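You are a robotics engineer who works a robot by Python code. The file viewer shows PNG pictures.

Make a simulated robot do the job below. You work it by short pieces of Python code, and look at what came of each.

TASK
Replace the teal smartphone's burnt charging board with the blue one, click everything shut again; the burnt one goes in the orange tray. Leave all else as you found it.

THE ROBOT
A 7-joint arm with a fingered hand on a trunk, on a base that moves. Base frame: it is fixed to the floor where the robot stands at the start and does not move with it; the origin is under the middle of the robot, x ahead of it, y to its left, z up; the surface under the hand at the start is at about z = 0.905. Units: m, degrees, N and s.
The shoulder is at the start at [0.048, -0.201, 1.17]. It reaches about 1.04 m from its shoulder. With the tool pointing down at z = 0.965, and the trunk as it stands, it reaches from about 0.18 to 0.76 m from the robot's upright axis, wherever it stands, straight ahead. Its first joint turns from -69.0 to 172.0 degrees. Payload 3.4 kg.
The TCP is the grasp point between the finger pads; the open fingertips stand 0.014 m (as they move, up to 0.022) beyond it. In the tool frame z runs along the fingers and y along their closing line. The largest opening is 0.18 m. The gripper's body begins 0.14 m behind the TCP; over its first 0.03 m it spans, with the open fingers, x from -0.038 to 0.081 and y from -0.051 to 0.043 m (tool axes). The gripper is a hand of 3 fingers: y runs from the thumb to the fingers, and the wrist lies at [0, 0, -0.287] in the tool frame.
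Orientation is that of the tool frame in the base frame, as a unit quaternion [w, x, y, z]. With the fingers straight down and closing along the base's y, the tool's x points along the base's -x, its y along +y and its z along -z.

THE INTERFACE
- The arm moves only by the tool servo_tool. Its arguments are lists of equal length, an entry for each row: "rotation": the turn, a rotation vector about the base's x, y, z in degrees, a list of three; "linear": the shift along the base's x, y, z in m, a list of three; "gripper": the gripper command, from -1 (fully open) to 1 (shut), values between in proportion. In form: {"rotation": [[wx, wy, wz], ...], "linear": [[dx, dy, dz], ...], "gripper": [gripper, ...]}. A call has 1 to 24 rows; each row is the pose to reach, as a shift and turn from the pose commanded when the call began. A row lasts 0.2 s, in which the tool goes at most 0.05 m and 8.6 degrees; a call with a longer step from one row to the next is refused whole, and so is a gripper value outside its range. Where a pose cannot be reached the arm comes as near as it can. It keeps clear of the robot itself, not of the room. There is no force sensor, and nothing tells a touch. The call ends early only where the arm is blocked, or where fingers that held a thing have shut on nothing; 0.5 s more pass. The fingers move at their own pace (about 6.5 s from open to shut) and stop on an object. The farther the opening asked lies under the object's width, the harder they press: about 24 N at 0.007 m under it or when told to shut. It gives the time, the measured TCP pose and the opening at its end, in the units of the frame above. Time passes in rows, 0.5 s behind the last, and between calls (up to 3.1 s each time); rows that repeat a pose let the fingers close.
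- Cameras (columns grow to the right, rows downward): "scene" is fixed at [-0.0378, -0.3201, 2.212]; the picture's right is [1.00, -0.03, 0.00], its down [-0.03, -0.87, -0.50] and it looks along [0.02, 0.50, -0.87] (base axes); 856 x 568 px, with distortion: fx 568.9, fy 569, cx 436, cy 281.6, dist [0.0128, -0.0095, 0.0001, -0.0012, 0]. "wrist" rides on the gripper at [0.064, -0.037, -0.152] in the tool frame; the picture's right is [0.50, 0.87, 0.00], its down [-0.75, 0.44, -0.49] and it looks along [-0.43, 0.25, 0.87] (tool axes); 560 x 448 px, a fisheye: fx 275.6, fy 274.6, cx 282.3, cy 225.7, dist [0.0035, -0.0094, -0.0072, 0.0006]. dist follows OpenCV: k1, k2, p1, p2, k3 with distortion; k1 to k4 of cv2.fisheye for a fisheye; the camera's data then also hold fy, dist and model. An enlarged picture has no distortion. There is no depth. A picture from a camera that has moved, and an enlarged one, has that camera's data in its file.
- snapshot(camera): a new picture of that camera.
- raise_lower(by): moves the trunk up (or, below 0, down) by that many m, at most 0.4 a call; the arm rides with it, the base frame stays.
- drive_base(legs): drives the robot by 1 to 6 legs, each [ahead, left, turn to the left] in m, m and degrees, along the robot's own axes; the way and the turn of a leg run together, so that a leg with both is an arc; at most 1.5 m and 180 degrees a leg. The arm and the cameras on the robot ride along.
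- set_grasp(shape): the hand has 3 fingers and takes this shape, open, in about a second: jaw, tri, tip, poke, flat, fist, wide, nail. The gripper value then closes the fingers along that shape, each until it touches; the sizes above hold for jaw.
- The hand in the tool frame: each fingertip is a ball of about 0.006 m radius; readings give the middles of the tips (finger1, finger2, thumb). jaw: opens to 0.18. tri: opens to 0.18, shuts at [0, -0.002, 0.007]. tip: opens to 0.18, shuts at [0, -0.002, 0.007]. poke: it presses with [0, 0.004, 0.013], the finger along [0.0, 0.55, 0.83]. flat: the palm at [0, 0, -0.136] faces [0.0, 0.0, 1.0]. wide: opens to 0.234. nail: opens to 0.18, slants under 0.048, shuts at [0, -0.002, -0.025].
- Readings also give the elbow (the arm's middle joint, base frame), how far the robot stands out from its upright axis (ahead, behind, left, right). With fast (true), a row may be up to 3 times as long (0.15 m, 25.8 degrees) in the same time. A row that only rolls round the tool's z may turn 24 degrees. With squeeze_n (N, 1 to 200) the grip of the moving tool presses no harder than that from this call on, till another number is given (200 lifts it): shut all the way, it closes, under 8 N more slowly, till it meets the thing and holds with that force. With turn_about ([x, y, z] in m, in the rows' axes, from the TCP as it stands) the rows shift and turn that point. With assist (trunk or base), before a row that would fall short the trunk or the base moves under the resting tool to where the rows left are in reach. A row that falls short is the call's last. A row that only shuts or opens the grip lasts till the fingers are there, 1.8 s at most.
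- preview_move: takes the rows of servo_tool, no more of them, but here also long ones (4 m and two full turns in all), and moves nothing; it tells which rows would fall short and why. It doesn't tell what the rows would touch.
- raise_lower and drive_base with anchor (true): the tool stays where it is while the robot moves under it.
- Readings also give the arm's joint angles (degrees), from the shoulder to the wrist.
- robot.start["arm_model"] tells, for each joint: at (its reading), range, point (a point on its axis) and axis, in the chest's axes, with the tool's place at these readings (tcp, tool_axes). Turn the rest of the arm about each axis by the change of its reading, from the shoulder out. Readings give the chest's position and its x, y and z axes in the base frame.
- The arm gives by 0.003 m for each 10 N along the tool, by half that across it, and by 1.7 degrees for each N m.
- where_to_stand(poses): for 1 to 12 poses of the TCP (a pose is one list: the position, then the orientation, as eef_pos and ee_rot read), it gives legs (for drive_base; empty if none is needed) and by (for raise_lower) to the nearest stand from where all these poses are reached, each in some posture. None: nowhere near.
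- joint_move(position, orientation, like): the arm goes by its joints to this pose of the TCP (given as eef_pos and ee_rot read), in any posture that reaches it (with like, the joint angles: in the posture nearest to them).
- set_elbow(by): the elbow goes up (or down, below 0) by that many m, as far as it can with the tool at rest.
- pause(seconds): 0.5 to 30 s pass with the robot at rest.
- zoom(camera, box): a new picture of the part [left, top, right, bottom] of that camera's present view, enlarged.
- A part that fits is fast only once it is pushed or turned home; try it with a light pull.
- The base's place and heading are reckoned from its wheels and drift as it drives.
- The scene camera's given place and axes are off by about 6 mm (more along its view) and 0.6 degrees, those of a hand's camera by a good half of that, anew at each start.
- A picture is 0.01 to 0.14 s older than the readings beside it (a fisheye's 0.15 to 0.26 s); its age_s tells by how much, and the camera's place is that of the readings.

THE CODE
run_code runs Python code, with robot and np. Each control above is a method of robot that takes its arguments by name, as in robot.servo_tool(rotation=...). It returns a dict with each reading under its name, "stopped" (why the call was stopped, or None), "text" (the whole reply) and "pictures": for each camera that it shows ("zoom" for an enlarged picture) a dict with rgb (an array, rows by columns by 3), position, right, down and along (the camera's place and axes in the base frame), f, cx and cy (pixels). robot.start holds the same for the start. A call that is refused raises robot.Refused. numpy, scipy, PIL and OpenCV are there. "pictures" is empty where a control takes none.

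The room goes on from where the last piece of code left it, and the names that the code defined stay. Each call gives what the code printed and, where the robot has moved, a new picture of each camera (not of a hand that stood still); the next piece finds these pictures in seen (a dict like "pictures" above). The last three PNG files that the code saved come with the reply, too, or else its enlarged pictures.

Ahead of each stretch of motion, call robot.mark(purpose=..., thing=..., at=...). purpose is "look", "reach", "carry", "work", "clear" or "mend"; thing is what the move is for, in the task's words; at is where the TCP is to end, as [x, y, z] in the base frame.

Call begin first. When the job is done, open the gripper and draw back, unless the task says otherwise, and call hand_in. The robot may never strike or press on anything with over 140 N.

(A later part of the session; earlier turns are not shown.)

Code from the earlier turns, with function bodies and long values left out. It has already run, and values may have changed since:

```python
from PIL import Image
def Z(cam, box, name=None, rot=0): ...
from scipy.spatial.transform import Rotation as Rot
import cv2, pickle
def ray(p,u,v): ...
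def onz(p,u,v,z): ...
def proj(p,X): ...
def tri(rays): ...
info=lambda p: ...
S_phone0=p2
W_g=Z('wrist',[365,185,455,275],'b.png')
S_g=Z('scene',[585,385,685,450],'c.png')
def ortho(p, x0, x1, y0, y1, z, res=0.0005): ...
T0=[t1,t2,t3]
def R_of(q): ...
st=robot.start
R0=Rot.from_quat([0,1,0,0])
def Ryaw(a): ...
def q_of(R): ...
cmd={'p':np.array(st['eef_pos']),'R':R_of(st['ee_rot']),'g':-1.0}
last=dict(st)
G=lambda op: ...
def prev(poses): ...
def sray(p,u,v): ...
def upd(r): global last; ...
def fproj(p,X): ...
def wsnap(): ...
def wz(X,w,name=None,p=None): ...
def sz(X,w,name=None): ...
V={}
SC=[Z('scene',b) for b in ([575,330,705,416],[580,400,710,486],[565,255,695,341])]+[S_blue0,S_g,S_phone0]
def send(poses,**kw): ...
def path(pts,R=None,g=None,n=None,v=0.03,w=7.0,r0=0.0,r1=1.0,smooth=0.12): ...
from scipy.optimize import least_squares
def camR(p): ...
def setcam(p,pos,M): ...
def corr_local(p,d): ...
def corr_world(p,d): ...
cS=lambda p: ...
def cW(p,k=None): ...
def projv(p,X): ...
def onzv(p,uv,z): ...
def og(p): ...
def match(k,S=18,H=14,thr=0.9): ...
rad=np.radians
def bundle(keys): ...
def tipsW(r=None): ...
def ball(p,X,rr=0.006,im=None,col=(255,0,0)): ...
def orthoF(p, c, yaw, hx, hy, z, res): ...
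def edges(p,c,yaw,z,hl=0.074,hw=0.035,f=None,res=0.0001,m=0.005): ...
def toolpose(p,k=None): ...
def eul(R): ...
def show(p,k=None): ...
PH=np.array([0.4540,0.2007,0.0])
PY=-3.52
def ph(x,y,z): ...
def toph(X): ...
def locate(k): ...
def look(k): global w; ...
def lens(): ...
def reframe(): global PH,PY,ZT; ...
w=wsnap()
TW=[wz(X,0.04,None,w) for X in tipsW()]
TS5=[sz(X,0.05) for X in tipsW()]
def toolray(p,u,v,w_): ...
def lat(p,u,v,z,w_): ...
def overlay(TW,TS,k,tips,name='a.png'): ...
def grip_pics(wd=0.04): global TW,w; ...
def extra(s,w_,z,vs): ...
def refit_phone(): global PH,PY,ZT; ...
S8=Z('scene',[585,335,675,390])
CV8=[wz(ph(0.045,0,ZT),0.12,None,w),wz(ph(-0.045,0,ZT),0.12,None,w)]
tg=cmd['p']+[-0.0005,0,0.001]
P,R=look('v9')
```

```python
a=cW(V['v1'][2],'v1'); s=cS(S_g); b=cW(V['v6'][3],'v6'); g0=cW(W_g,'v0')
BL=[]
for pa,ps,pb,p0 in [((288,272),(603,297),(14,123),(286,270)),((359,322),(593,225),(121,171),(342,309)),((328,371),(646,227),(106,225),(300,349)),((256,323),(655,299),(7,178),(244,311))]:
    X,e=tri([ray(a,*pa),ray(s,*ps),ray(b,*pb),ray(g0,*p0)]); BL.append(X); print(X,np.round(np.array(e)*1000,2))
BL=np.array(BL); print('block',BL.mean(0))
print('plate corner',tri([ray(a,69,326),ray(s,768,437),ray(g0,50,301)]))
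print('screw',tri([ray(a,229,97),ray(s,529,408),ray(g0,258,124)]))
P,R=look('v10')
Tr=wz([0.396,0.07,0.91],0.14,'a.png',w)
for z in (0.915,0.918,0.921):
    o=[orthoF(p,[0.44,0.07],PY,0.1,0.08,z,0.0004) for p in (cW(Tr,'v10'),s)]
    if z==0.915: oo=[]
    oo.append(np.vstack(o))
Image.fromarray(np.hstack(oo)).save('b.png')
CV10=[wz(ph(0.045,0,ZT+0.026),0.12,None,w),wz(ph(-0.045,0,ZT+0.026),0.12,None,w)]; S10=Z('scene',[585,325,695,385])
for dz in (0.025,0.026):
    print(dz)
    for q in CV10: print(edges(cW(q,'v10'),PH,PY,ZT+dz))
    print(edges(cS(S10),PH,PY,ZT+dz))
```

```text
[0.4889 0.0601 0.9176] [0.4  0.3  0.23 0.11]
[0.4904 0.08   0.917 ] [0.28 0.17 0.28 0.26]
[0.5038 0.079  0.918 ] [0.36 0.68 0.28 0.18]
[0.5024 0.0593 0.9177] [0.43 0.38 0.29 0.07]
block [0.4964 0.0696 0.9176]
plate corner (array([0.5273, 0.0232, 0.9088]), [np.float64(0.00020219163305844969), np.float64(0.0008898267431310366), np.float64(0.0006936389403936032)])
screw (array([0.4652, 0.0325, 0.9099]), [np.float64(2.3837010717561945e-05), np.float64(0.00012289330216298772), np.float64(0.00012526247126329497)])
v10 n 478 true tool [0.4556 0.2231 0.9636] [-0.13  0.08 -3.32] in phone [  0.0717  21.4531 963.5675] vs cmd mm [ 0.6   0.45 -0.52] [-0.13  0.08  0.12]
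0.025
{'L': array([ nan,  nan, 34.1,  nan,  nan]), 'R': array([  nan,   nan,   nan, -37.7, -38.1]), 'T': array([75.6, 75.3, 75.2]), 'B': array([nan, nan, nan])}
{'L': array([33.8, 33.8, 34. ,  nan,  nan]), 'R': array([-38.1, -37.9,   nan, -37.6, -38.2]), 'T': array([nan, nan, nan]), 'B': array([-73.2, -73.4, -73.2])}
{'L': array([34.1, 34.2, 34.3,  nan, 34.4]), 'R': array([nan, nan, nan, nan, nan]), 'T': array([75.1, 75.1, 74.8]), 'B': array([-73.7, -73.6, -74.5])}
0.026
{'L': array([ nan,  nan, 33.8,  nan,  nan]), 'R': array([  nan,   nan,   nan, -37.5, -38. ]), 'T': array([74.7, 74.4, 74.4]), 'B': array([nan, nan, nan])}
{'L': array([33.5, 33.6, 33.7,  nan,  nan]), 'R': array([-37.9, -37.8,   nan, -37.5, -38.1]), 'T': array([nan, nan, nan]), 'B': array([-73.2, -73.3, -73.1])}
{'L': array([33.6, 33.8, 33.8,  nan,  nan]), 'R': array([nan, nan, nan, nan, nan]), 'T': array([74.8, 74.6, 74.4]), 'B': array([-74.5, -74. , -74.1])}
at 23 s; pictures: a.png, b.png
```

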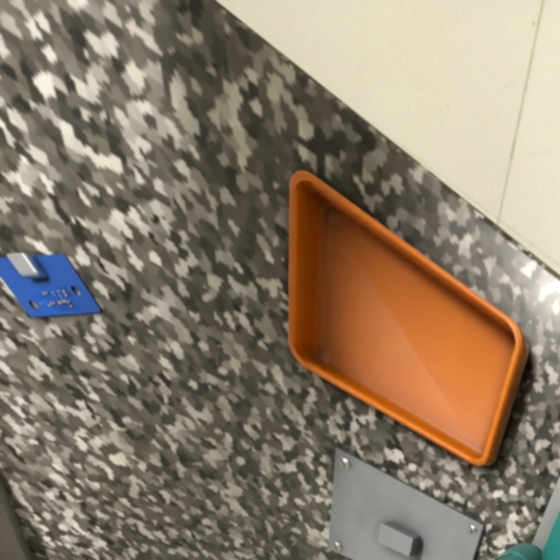

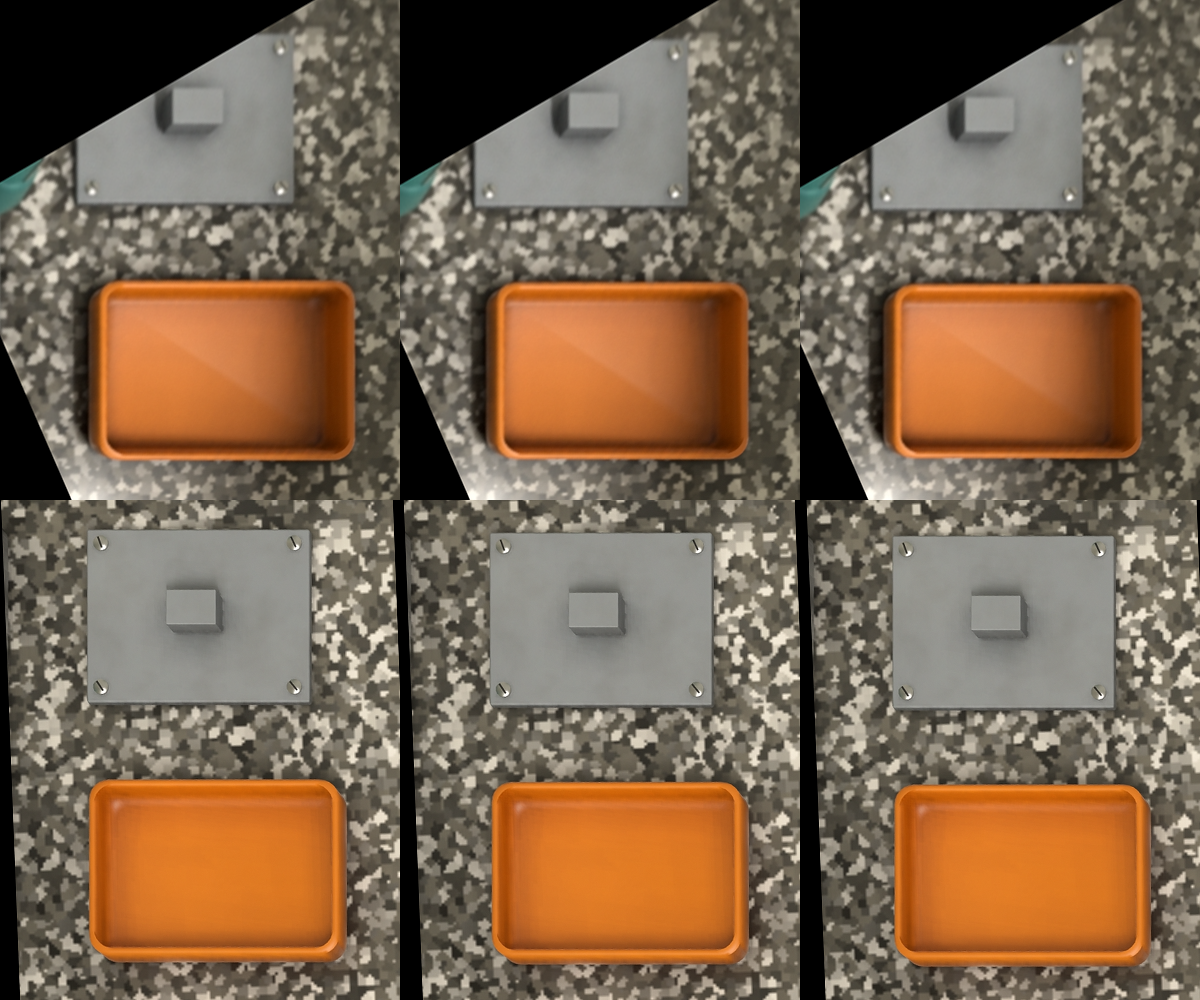

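```python
Rz=lambda a: Rot.from_euler('z',a,degrees=True)
BC=np.array([0.4963,0.0696,0.9173])
tg=BC-Rz(PY+90).apply([0.0006,-0.0235,0])+[0,0,0.0053]
robot.mark(purpose='carry',thing="teal smartphone's back cover",at=tg.tolist())
r=send(path([[0.462,0.15,0.972],tg+[0,0,0.04],tg],Ryaw(PY+90),n=22,r0=0,r1=0.72,smooth=0.08))
P,R=look('v11')
grip_pics(); p=Z('scene',[590,375,710,455],'b.png')
```

```text
t 27.8 pos [0.4726, 0.0699, 0.9232] rot [-0.13  0.   86.76] op 0.0818 stopped None
  tips [[0.0248, 0.0161, 0.0079], [-0.0278, 0.0151, 0.0067], [0.0, -0.0648, 0.0068]] q [95.5, 45.6, -83.8, 108.6, -88.3, 96.3, 66.3]
  cmd [0.4728 0.0704 0.9226] err mm [-0.21 -0.5   0.6 ]
v11 n 497 true tool [0.4735 0.0718 0.9238] [-0.16 -0.01 86.76] in phone [  26.9461 -128.5183  923.7795] vs cmd mm [0.68 1.35 1.18] [-0.16 -0.01  0.18]
at 28 s; pictures: scene, wrist, a.png, b.png
```

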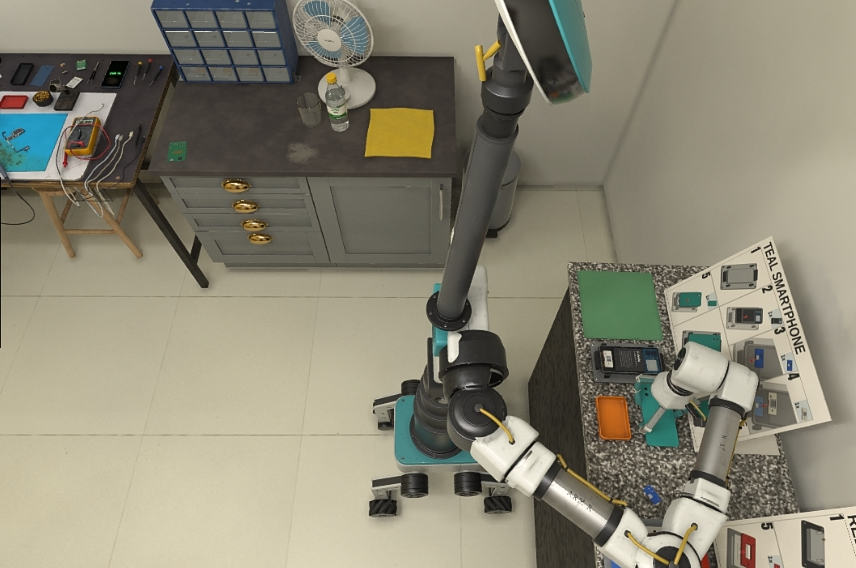

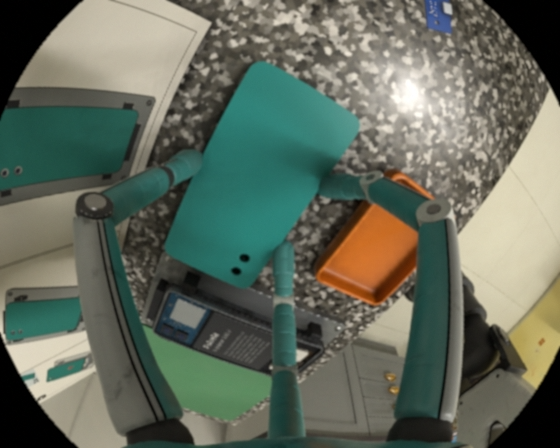

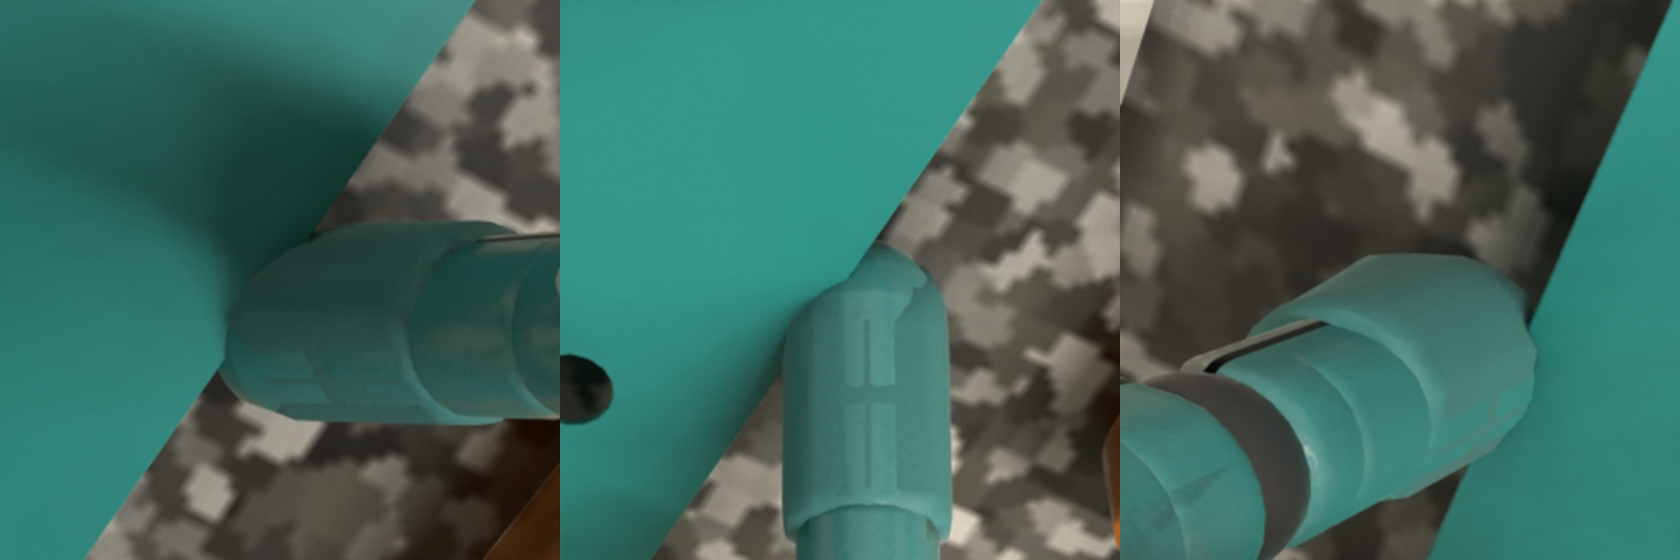

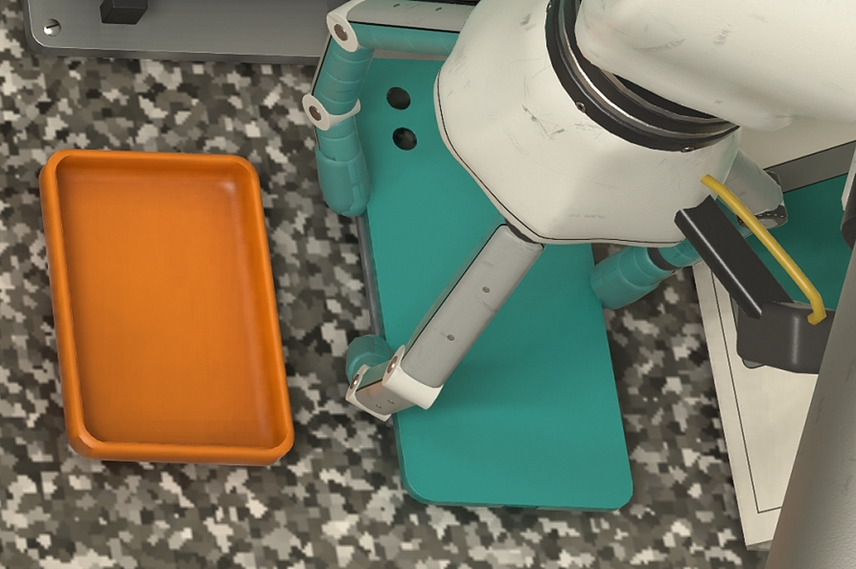

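```python
cy=PY+90
CV11=[wz(BC+Rz(cy).apply([0.045,0,0]),0.12,None,w),wz(BC+Rz(cy).apply([-0.045,0,0]),0.12,None,w)]; S11=Z('scene',[610,380,715,450])
for z in (0.919,0.920,0.921):
    print(z)
    for q in CV11: print(edges(cW(q,'v11'),BC,cy,z))
    print(edges(cS(S11),BC,cy,z))
SI0=Z('scene',[585,335,675,390],'a.png'); SI1=Z('scene',[588,342,636,378],'b.png')
WI0=wz(ph(-0.055,0,0.93),0.07,'c.png',w)
```

```text
0.919
{'L': array([ nan,  nan,  nan, 35.1,  nan]), 'R': array([  nan,   nan,   nan, -37.4, -37.6]), 'T': array([76.1, 76.3, 76.3]), 'B': array([nan, nan, nan])}
{'L': array([34.7,  nan, 34.7,  nan,  nan]), 'R': array([-37.4, -37.5,   nan, -37.5, -37.7]), 'T': array([nan, nan, nan]), 'B': array([-72.2, -72.2, -71.9])}
{'L': array([ nan,  nan, 35.8, 36.2,  nan]), 'R': array([-36.6, -36.8,   nan,   nan,   nan]), 'T': array([ nan,  nan, 75.5]), 'B': array([-72.4, -72.6, -72.3])}
0.92
{'L': array([ nan,  nan,  nan, 34.8,  nan]), 'R': array([  nan,   nan,   nan, -37.3, -37.4]), 'T': array([75.2, 75.4, 75.4]), 'B': array([nan, nan, nan])}
{'L': array([34.4,  nan, 34.5,  nan,  nan]), 'R': array([-37.2, -37.4,   nan, -37.4, -37.5]), 'T': array([nan, nan, nan]), 'B': array([-72.1, -72.1, -71.8])}
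{'L': array([ nan,  nan, 36. , 36.1,  nan]), 'R': array([-36.2, -36.4,   nan,   nan,   nan]), 'T': array([nan, nan, nan]), 'B': array([-72.6, -72.9, -72.6])}
0.921
{'L': array([ nan,  nan,  nan, 34.6,  nan]), 'R': array([  nan,   nan,   nan, -37.2, -37.4]), 'T': array([74.3, 74.5, 74.5]), 'B': array([nan, nan, nan])}
{'L': array([34. , 34.6, 34.2,  nan,  nan]), 'R': array([-37.1, -37.2,   nan, -37.3, -37.5]), 'T': array([nan, nan, nan]), 'B': array([-72.1, -72. , -71.8])}
{'L': array([ nan,  nan, 36.3, 36.2,  nan]), 'R': array([-35.8, -36. ,   nan,   nan,   nan]), 'T': array([nan, nan, nan]), 'B': array([-72.9, -73.2, -72.9])}
at 28 s; pictures: a.png, b.png, c.png
```

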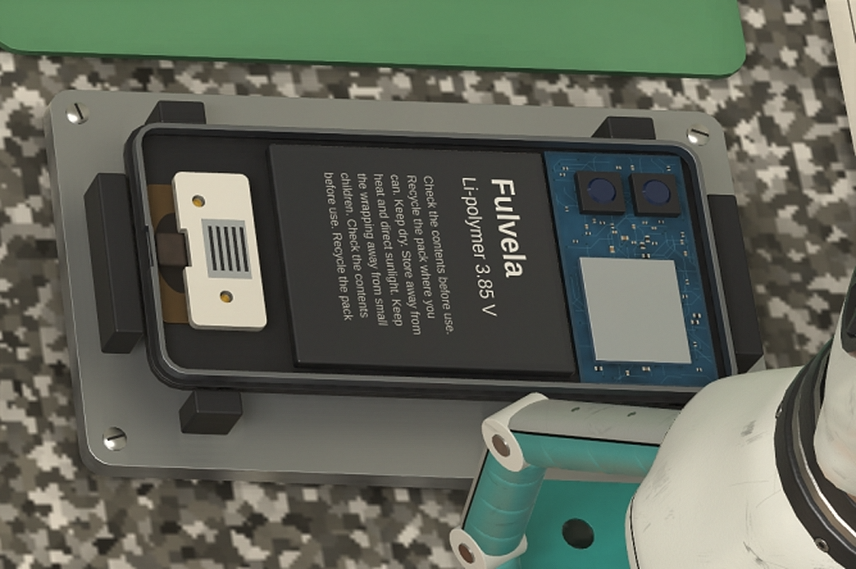

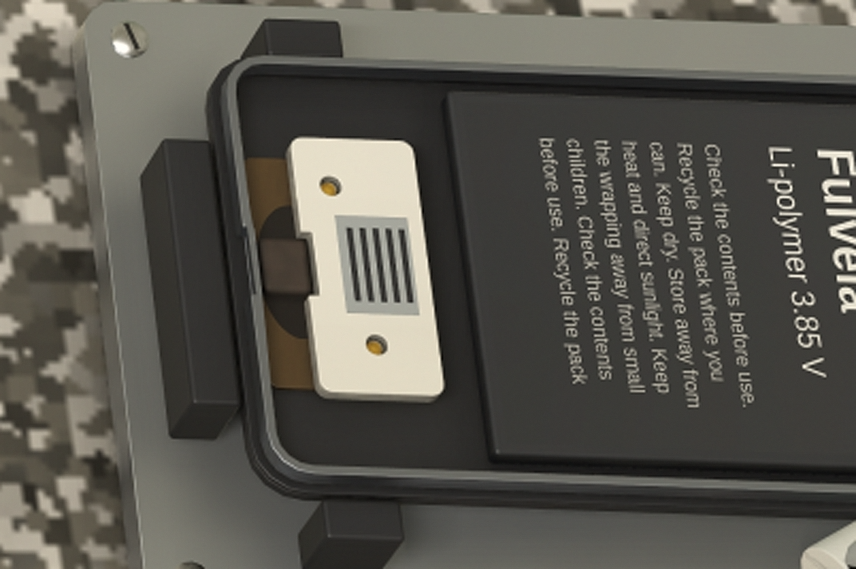

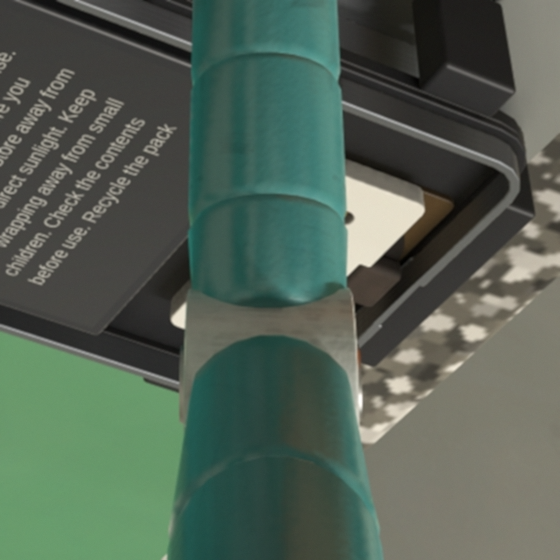

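```python
cmd['p']=P.copy()
tg=P+[-0.0014,-0.0017,-0.0013]
r=send(path([tg],n=2)+[(tg,cmd['R'],cmd['g'])])
robot.mark(purpose='clear',thing="teal smartphone's back cover",at=(tg+[0,0,0.04]).tolist())
tg2=tg+[0.002,0,0]
r=send([(tg,cmd['R'],G(0.126))])
P,R=look('v12')
CV12=[wz(BC+Rz(cy).apply([0.045,0,0]),0.12,None,w),wz(BC+Rz(cy).apply([-0.045,0,0]),0.12,None,w)]; S12=Z('scene',[610,380,715,450],'b.png')
for z in (0.918,0.919):
    print(z)
    for q in CV12: print(edges(cW(q,'v12'),BC,cy,z))
    print(edges(cS(S12),BC,cy,z))
grip_pics()
```

```text
t 28.4 pos [0.4716, 0.0694, 0.9223] rot [-0.13  0.   86.76] op 0.0821 stopped None
  tips [[0.0248, 0.0161, 0.0079], [-0.0278, 0.0151, 0.0067], [0.0, -0.0648, 0.0068]] q [95.4, 45.9, -83.7, 108.8, -88.4, 96.2, 66.3]
  cmd [0.4721 0.0701 0.9225] err mm [-0.49 -0.65 -0.18]
t 30.8 pos [0.4716, 0.0688, 0.9224] rot [-0.13  0.   86.76] op 0.1274 stopped None
  tips [[0.0602, 0.0347, 0.0081], [-0.0601, 0.0352, 0.0071], [-0.0003, -0.0693, 0.0079]] q [95.4, 45.9, -83.8, 108.8, -88.4, 96.2, 66.3]
  cmd [0.4721 0.0701 0.9225] err mm [-0.49 -1.25 -0.08]
v12 n 437 true tool [0.4717 0.0705 0.9218] [-0.13 -0.03 86.75] in phone [  25.2558 -129.8877  921.7757] vs cmd mm [-0.37  0.43 -0.7 ] [-0.13 -0.03  0.17]
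0.918
{'L': array([ nan,  nan, 35.8, 35.8, 35.9]), 'R': array([  nan,   nan,   nan, -36.3, -36.4]), 'T': array([75.2, 75.4, 75.4]), 'B': array([nan, nan, nan])}
{'L': array([35.8, 36.4, 35.7,  nan,  nan]), 'R': array([-36.4, -36.4,   nan, -36.4, -36.5]), 'T': array([nan, nan, nan]), 'B': array([-73.2, -73.2, -73. ])}
{'L': array([39.1, 36.5, 35.9, 36.5, 36.6]), 'R': array([-36.6, -36.7,   nan,   nan,   nan]), 'T': array([ nan,  nan, 75.3]), 'B': array([-73.4, -73.6, -73.3])}
0.919
{'L': array([ nan,  nan, 35.5, 35.6, 35.5]), 'R': array([  nan,   nan,   nan, -36.2, -36.3]), 'T': array([74.3, 74.5, 74.5]), 'B': array([nan, nan, nan])}
{'L': array([35.5, 36. , 35.4,  nan,  nan]), 'R': array([-36.3, -36.3,   nan, -36.3, -36.3]), 'T': array([nan, nan, nan]), 'B': array([-73.1, -73.2, -72.9])}
{'L': array([39.3, 36.7, 36.2, 36.9, 37. ]), 'R': array([-36.1, -36.2,   nan,   nan,   nan]), 'T': array([ nan,  nan, 74.9]), 'B': array([-73.7, -73.8, -73.5])}
at 31 s; pictures: scene, wrist, b.png, a.png
```

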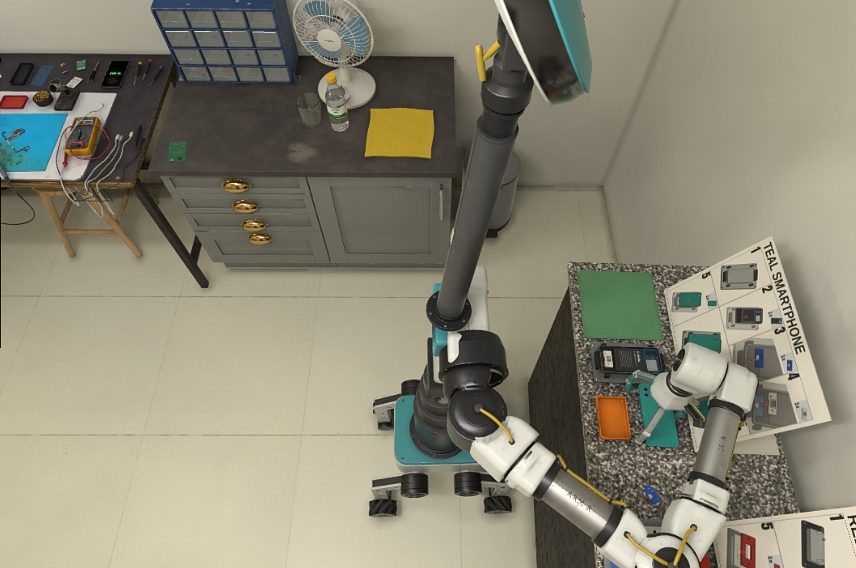

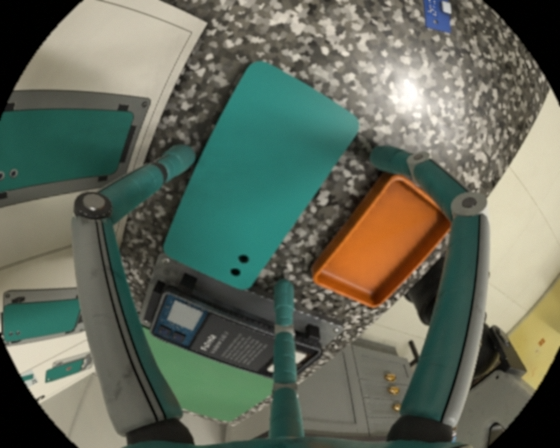

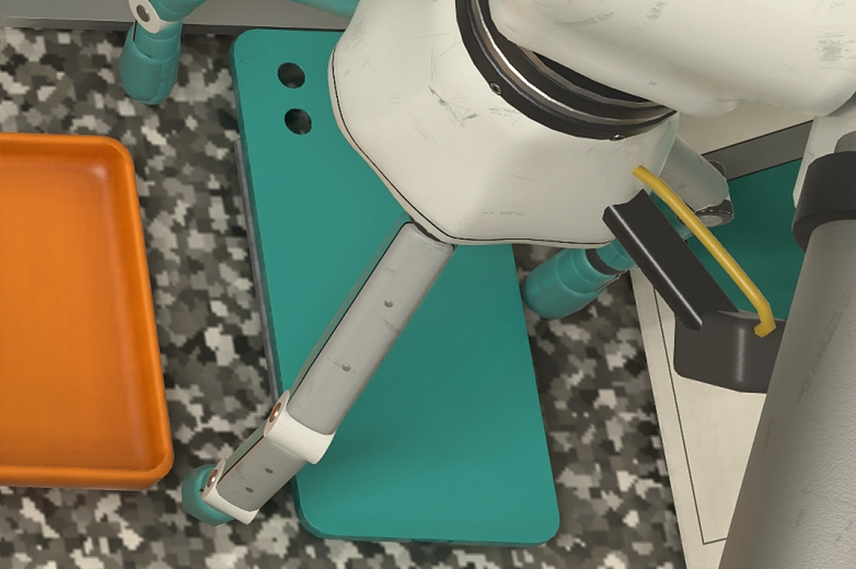

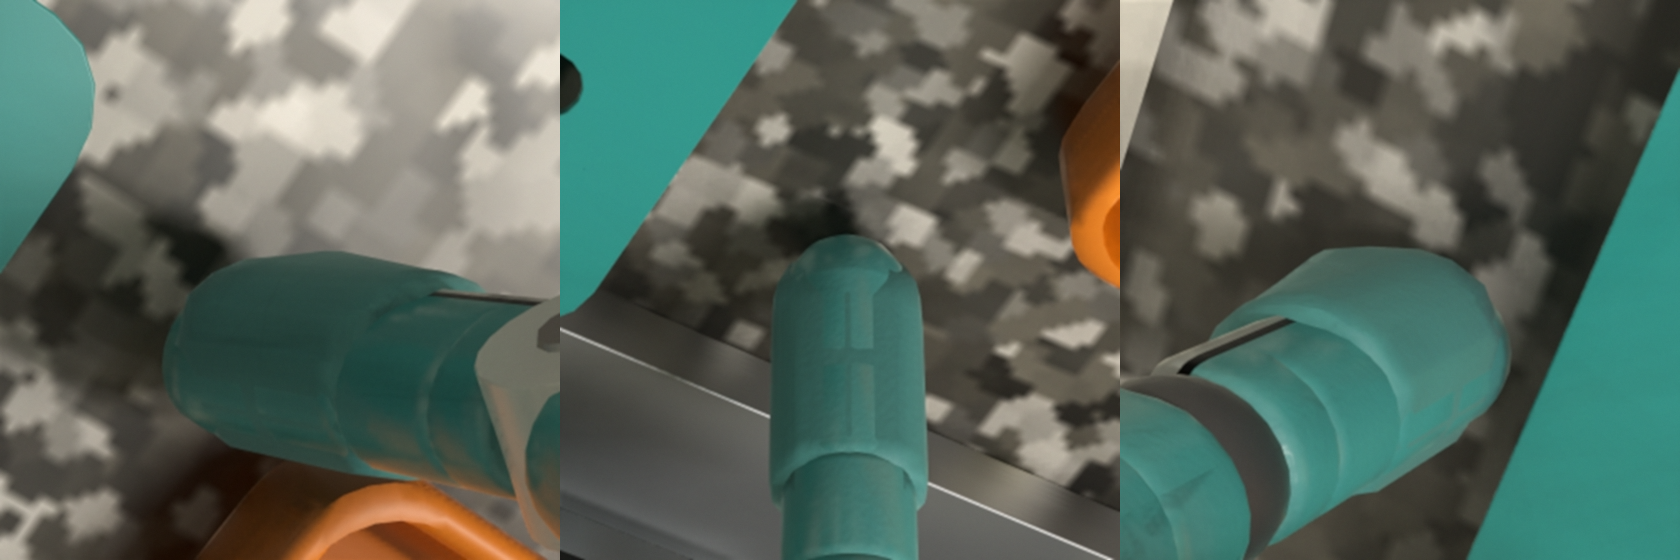

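```python
WI1=wz(ph(-0.055,0,0.93),0.075,None,w)
def grid(im,hx,hy,res,x0=0,y0=0,step=0.005):
    im=im.copy()
    for x in np.arange(np.ceil((x0-hx)/step)*step,x0+hx,step):
        i=int(round((x0+hx-x)/res)); cv2.line(im,(0,i),(12,i),(255,255,0),1); cv2.putText(im,'%d'%round(x*1000),(14,i+4),0,0.4,(255,255,0),1)
    for y in np.arange(np.ceil((y0-hy)/step)*step,y0+hy,step):
        j=int(round((y0+hy-y)/res)); cv2.line(im,(j,0),(j,12),(255,255,0),1); cv2.putText(im,'%d'%round(y*1000),(j-10,24),0,0.4,(255,255,0),1)
    return im
gam=lambda im,g=0.6:(255*(im/255.)**g).astype(np.uint8)
def inside(p,z,res=0.0001): return grid(gam(orthoF(p,ph(-0.055,0,0),PY,0.025,0.04,z,res)),0.025,0.04,res,-0.055,0)
Image.fromarray(np.vstack([np.hstack([inside(cS(SI1),0.931),inside(cW(WI1,'v12'),0.931)]),np.hstack([inside(cS(SI1),0.927),inside(cW(WI0,'v11'),0.931)])])).save('a.png')
# finger 1 hubs in the tool frame
def sidept(p,uv,k,az,latoff):
    P,R=toolpose(V[k][0],k); o,d=ray(p,*uv); o=R.inv().apply(o-P); d=R.inv().apply(d)
    er=np.array([np.cos(rad(az)),np.sin(rad(az)),0]); el=np.array([-er[1],er[0],0]); X=o+d*(latoff-o@el)/(d@el); return np.round([X@er*1000,X[2]*1000],1)
X,e=tri([ray(cS(SC[-1]),216,137),ray(cW(V['v2'][1],'v2'),476,477)]); P2,R2=toolpose(V['v2'][0],'v2'); Xt=R2.inv().apply(X-P2); print(Rz(-30).apply(Xt),e)
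lo=Rz(-30).apply(Xt)[1]
print('v2',sidept(cS(SC[-1]),(216,137),'v2',30,lo),sidept(cS(SC[-1]),(260,80),'v2',30,lo))
print('v5',sidept(cS(TS5[0]),(208+150,166),'v5',30,lo))
print('v0',sidept(cW(T0[1],'v0'),(401,337),'v0',30,lo))
```

```text
[ 0.0789 -0.0057 -0.029 ] [np.float64(0.0006116503685124953), np.float64(0.0006116503685123739)]
v2 [ 79.  -30.2] [ 76.8 -79.1]
v5 [ 65.  -25.5]
v0 [ 93.  -28.9]
at 31 s; pictures: a.png
```

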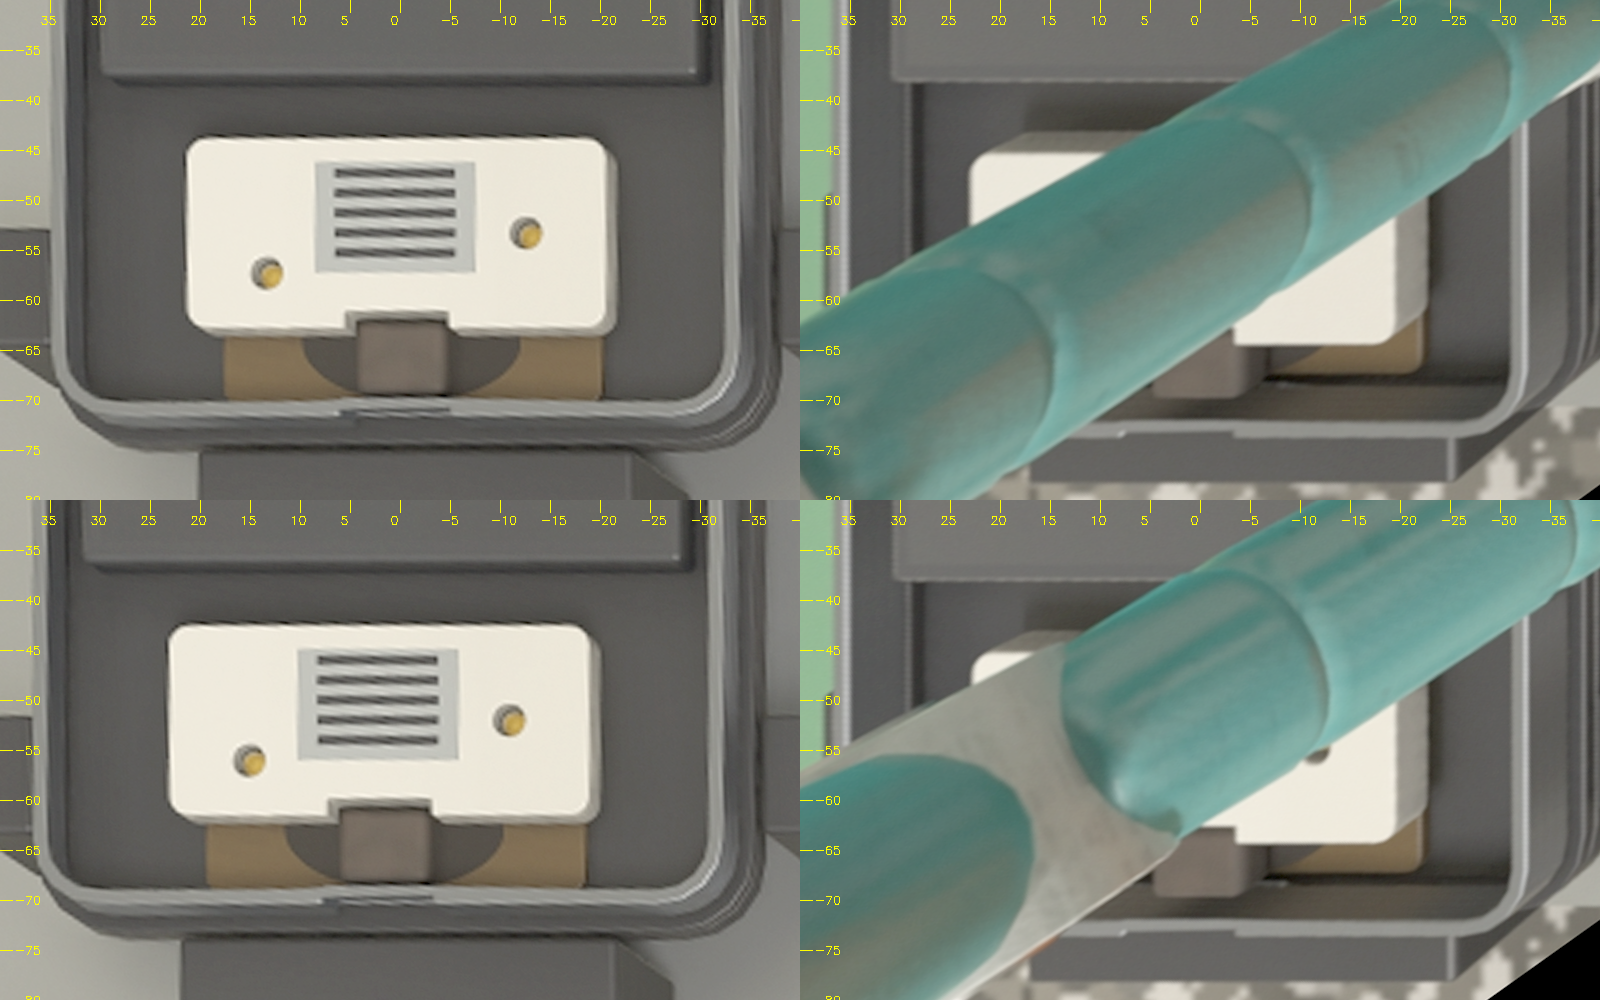

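```python
Ry=lambda a: Rot.from_euler('y',a,degrees=True)
def Rp(yaw,tau): return Rz(yaw)*Ry(-tau)*Rz(210)*R0
def mid_t(r): return np.array([-0.433*r,-0.25*r,-0.025])
def tcp_for(M,R,r=0.03): return np.array(M)-R.apply(mid_t(r))
Rk=Rp(PY,15); Rb=Rp(30,15)
up=cmd['p']+[-0.005,0.005,0.045]
poses=[(up,cmd['R']),(tcp_for(ph(-0.05,0,1.0),Rk),Rk),(tcp_for(ph(-0.05,0,0.936),Rk),Rk),(tcp_for(ph(-0.05,0,0.96),Rk),Rk),(tcp_for([0.43,0.32,0.916],Rk),Rk),(tcp_for([0.395,0.066,0.96],Rk),Rk),(tcp_for([0.395,0.066,0.917],Rk),Rk),(tcp_for([0.455,-0.1,0.95],Rb),Rb),(tcp_for([0.455,-0.1,0.914],Rb),Rb)]
prev(poses)
am=st['arm_model']
def fk(q):
    R=Rot.identity(); t=np.zeros(3); pts=[]
    for i in range(7):
        pt=R.apply(am['point'][i])+t; ax=R.apply(am['axis'][i]); pts.append(pt)
        Ri=Rot.from_rotvec(ax/np.linalg.norm(ax)*rad(q[i]-am['at'][i])); R=Ri*R; t=Ri.apply(t-pt)+pt
    C=np.array(last['chest axes']).T; c=np.array(last['chest position'])
    return C@(R.apply(am['tcp'])+t)+c, Rot.from_matrix(C@R.as_matrix()@np.array(am['tool_axes']).T), np.array(pts)@C.T+c
q=np.array(last['joint angles']); print(fk(q)[0],eul(fk(q)[1]))
rg=np.array(am['range'])
def ik(p,R,q0):
    f=lambda q:(lambda a:np.r_[(a[0]-p)*1000,(a[1]*R.inv()).as_rotvec(degrees=True)*5,(q-q0)*0.02*np.r_[1,1,1,1,1,1,0.1]])(fk(q))
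    return least_squares(f,np.clip(q0,rg[:,0]+.1,rg[:,1]-.1),bounds=(rg[:,0],rg[:,1])).x
for p,R in poses:
    q=ik(p,R,q); print(np.round(p,3),np.round(q),np.round(fk(q)[2][3],3),np.round(fk(q)[2][5],3))
```

```text
every row is in reach
fingertips at the last pose, as now bent (base frame): [[0.532, -0.056, 0.903], [0.476, -0.159, 0.877], [0.415, -0.055, 0.876]]
[0.4694 0.0723 0.9245] [-0.46 -0.31 86.73]
[0.467 0.075 0.967] [ 99.  45. -82. 108. -84. 100.  67.] [ 0.34  -0.253  1.193] [0.467 0.075 1.255]
[0.425 0.203 0.98 ] [104.  26. -82. 118. -93.  98. -26.] [ 0.402 -0.144  1.227] [0.351 0.208 1.257]
[0.425 0.203 0.916] [  99.   27.  -87.  120. -100.   94.  -24.] [ 0.405 -0.145  1.192] [0.351 0.208 1.193]
[0.425 0.203 0.94 ] [100.  27. -85. 119. -97.  96. -24.] [ 0.404 -0.145  1.205] [0.351 0.208 1.217]
[0.451 0.319 0.896] [  97.    9.  -89.  103. -103.   93.  -23.] [ 0.432 -0.029  1.183] [0.377 0.323 1.173]
[0.416 0.065 0.94 ] [100.  52. -84. 131. -96.  94. -38.] [ 0.309 -0.286  1.194] [0.342 0.069 1.217]
[0.416 0.065 0.897] [  96.   52.  -87.  132. -102.   91.  -37.] [ 0.309 -0.286  1.174] [0.342 0.069 1.174]
[ 0.473 -0.09   0.93 ] [  95.   79.  -84.  117.  -89.   81. -111.] [ 0.153 -0.374  1.174] [ 0.409 -0.127  1.207]
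[ 0.473 -0.09   0.894] [  92.   79.  -86.  117.  -92.   76. -111.] [ 0.151 -0.374  1.167] [ 0.409 -0.127  1.171]
at 31 s; pictures: scene, wrist
```

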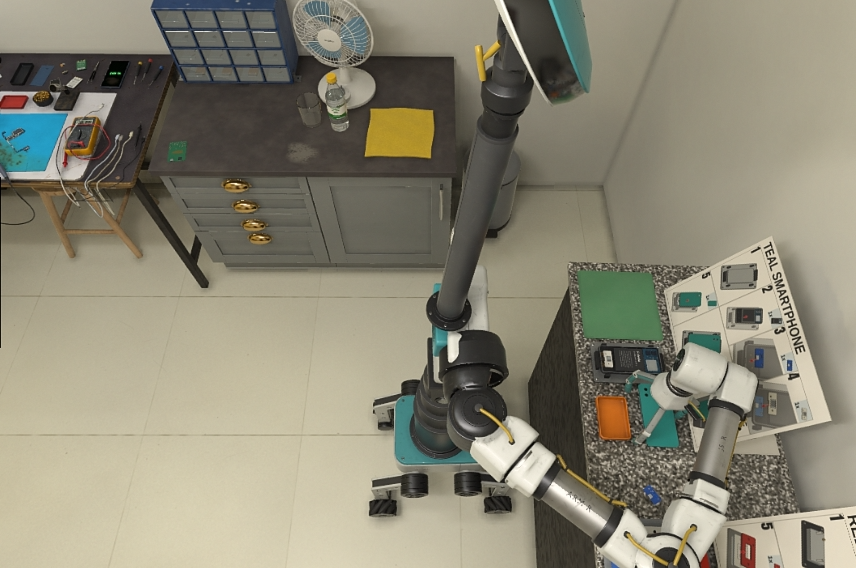

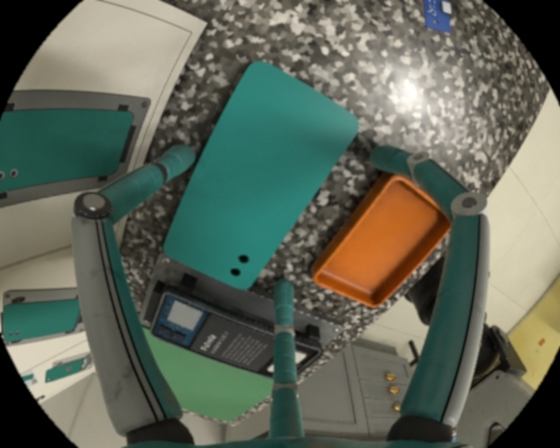

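```python
cmd['p']=(cmd['p']+P)/2; cmd['R']=R
r=send(path([cmd['p']+[0.001,0,0.03],cmd['p']+[-0.008,0.015,0.058]],n=5))
robot.mark(purpose='reach',thing="speaker plate over the charging board",at=tcp_for(ph(-0.05,0,0.936),Rk).tolist())
upd(robot.set_grasp(shape='nail')); cmd['g']=-1.0
r=send(path([tcp_for(ph(-0.05,0,0.992),Rk)],Rk,G(0.047),n=23))
P,R=look('v13')
grip_pics(); p=sz(ph(-0.04,0,0.99),0.2,'b.png')
WI2=wz(ph(-0.055,0,0.93),0.08,'c.png',w)
```

```text
t 32.2 pos [0.4637, 0.0837, 0.9799] rot [-0.13 -0.13 86.76] op 0.1273 stopped None
  tips [[0.0602, 0.0347, 0.0081], [-0.0601, 0.0352, 0.0071], [-0.0003, -0.0693, 0.0079]] q [100.8, 43.6, -81.8, 108.3, -82.8, 100.3, 68.9]
  cmd [0.4639 0.0853 0.9801] err mm [-0.2  -1.57 -0.23]
t 33.1 pos [0.4636, 0.0836, 0.9798] rot [ 0.    0.   86.76] op 0.1798 stopped None
  tips [[0.0843, 0.0483, 0.0081], [-0.0826, 0.0483, 0.0071], [-0.0005, -0.0969, 0.0068]] q [100.8, 43.6, -81.8, 108.3, -82.8, 100.3, 68.8]
t 38.1 pos [0.4265, 0.2018, 0.9698] rot [ 0.   -0.12 53.39] op 0.0464 stopped None
  tips [[0.025, 0.0151, -0.0238], [-0.0268, 0.0152, -0.0252], [0.0003, -0.0299, -0.025]] q [101.4, 27.0, -83.6, 107.6, -82.3, 97.1, 117.9]
  cmd [0.4253 0.2034 0.9717] err mm [ 1.22 -1.59 -1.93]
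v13 n 246 true tool [0.4254 0.202  0.9702] [ 0.14 -0.11 53.69] in phone [-28.8103  -1.3398 970.1883] vs cmd mm [ 0.15 -1.35 -1.55] [  1.06  14.86 207.23]
at 38 s; pictures: scene, wrist, a.png, b.png, c.png
```

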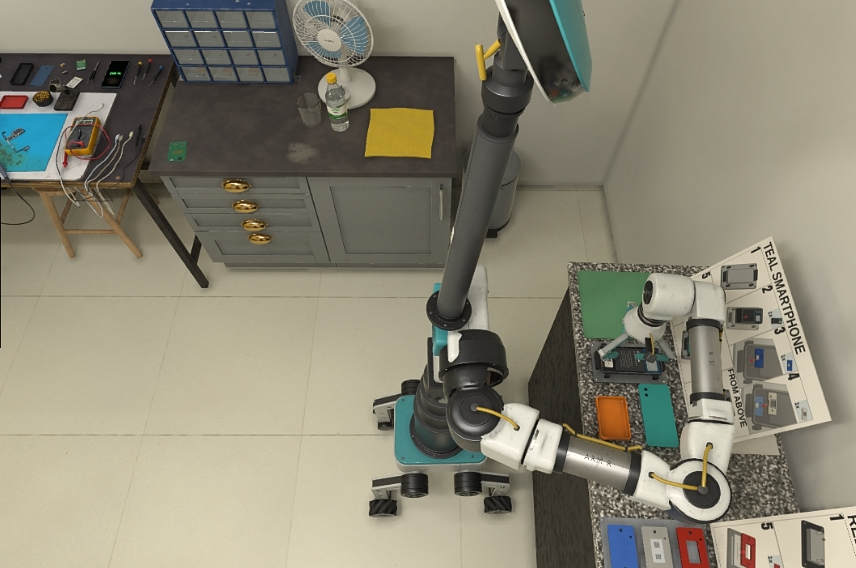

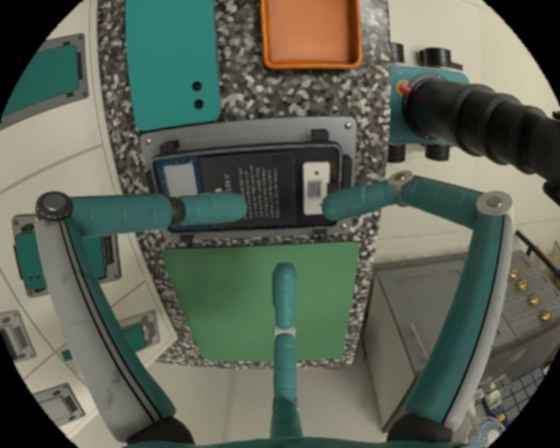

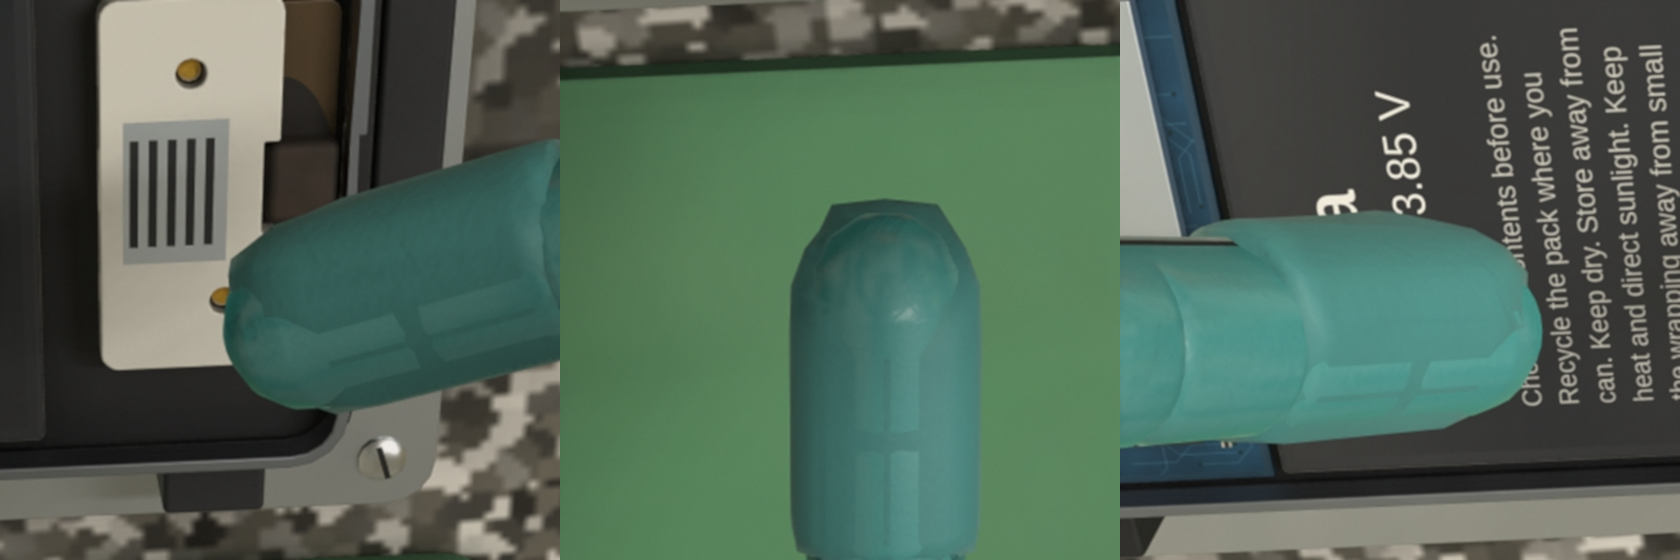

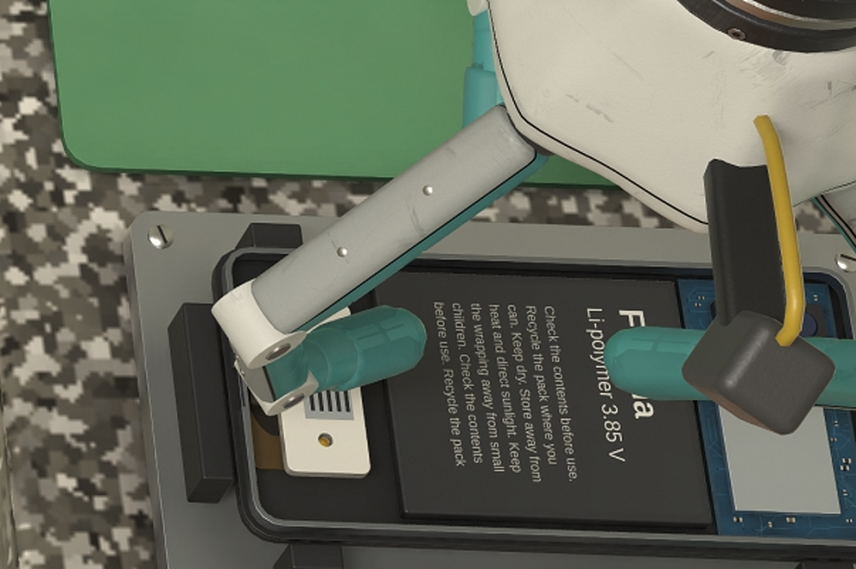

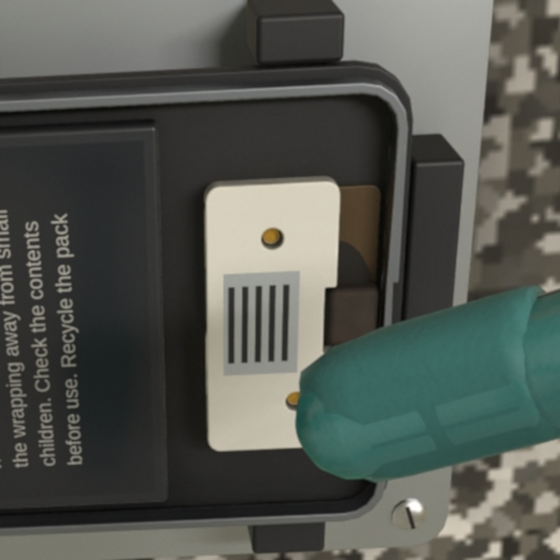

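```python
def sync(k):
    cmd['p'],cmd['R']=toolpose(V[k][0],k)
sync('v13'); TW13=TW; last13=last
H1=Z('wrist',[380,140,520,240]); S13=sz(ph(-0.055,-0.01,1.0),0.12); S13t=sz(tipsW()[2],0.05)
Image.fromarray(np.hstack([H1['rgb'],S13['rgb'][:560]])).save('a.png')
Image.fromarray(np.vstack([np.hstack([inside(cS(SI1),0.9323),inside(cW(WI2,'v13'),0.9323)]),np.hstack([inside(cS(SI1),0.928),inside(cW(WI2,'v13'),0.928)])])).save('b.png')
TS13=[sz(X,0.05) for X in tipsW()]
overlay(TW13,TS13,'v13',last['fingertips'],'c.png')
print(toph(cW(WI2,'v13')['position']))
```

```text
[-0.031  -0.0784  1.1225]
at 38 s; pictures: a.png, b.png, c.png
```

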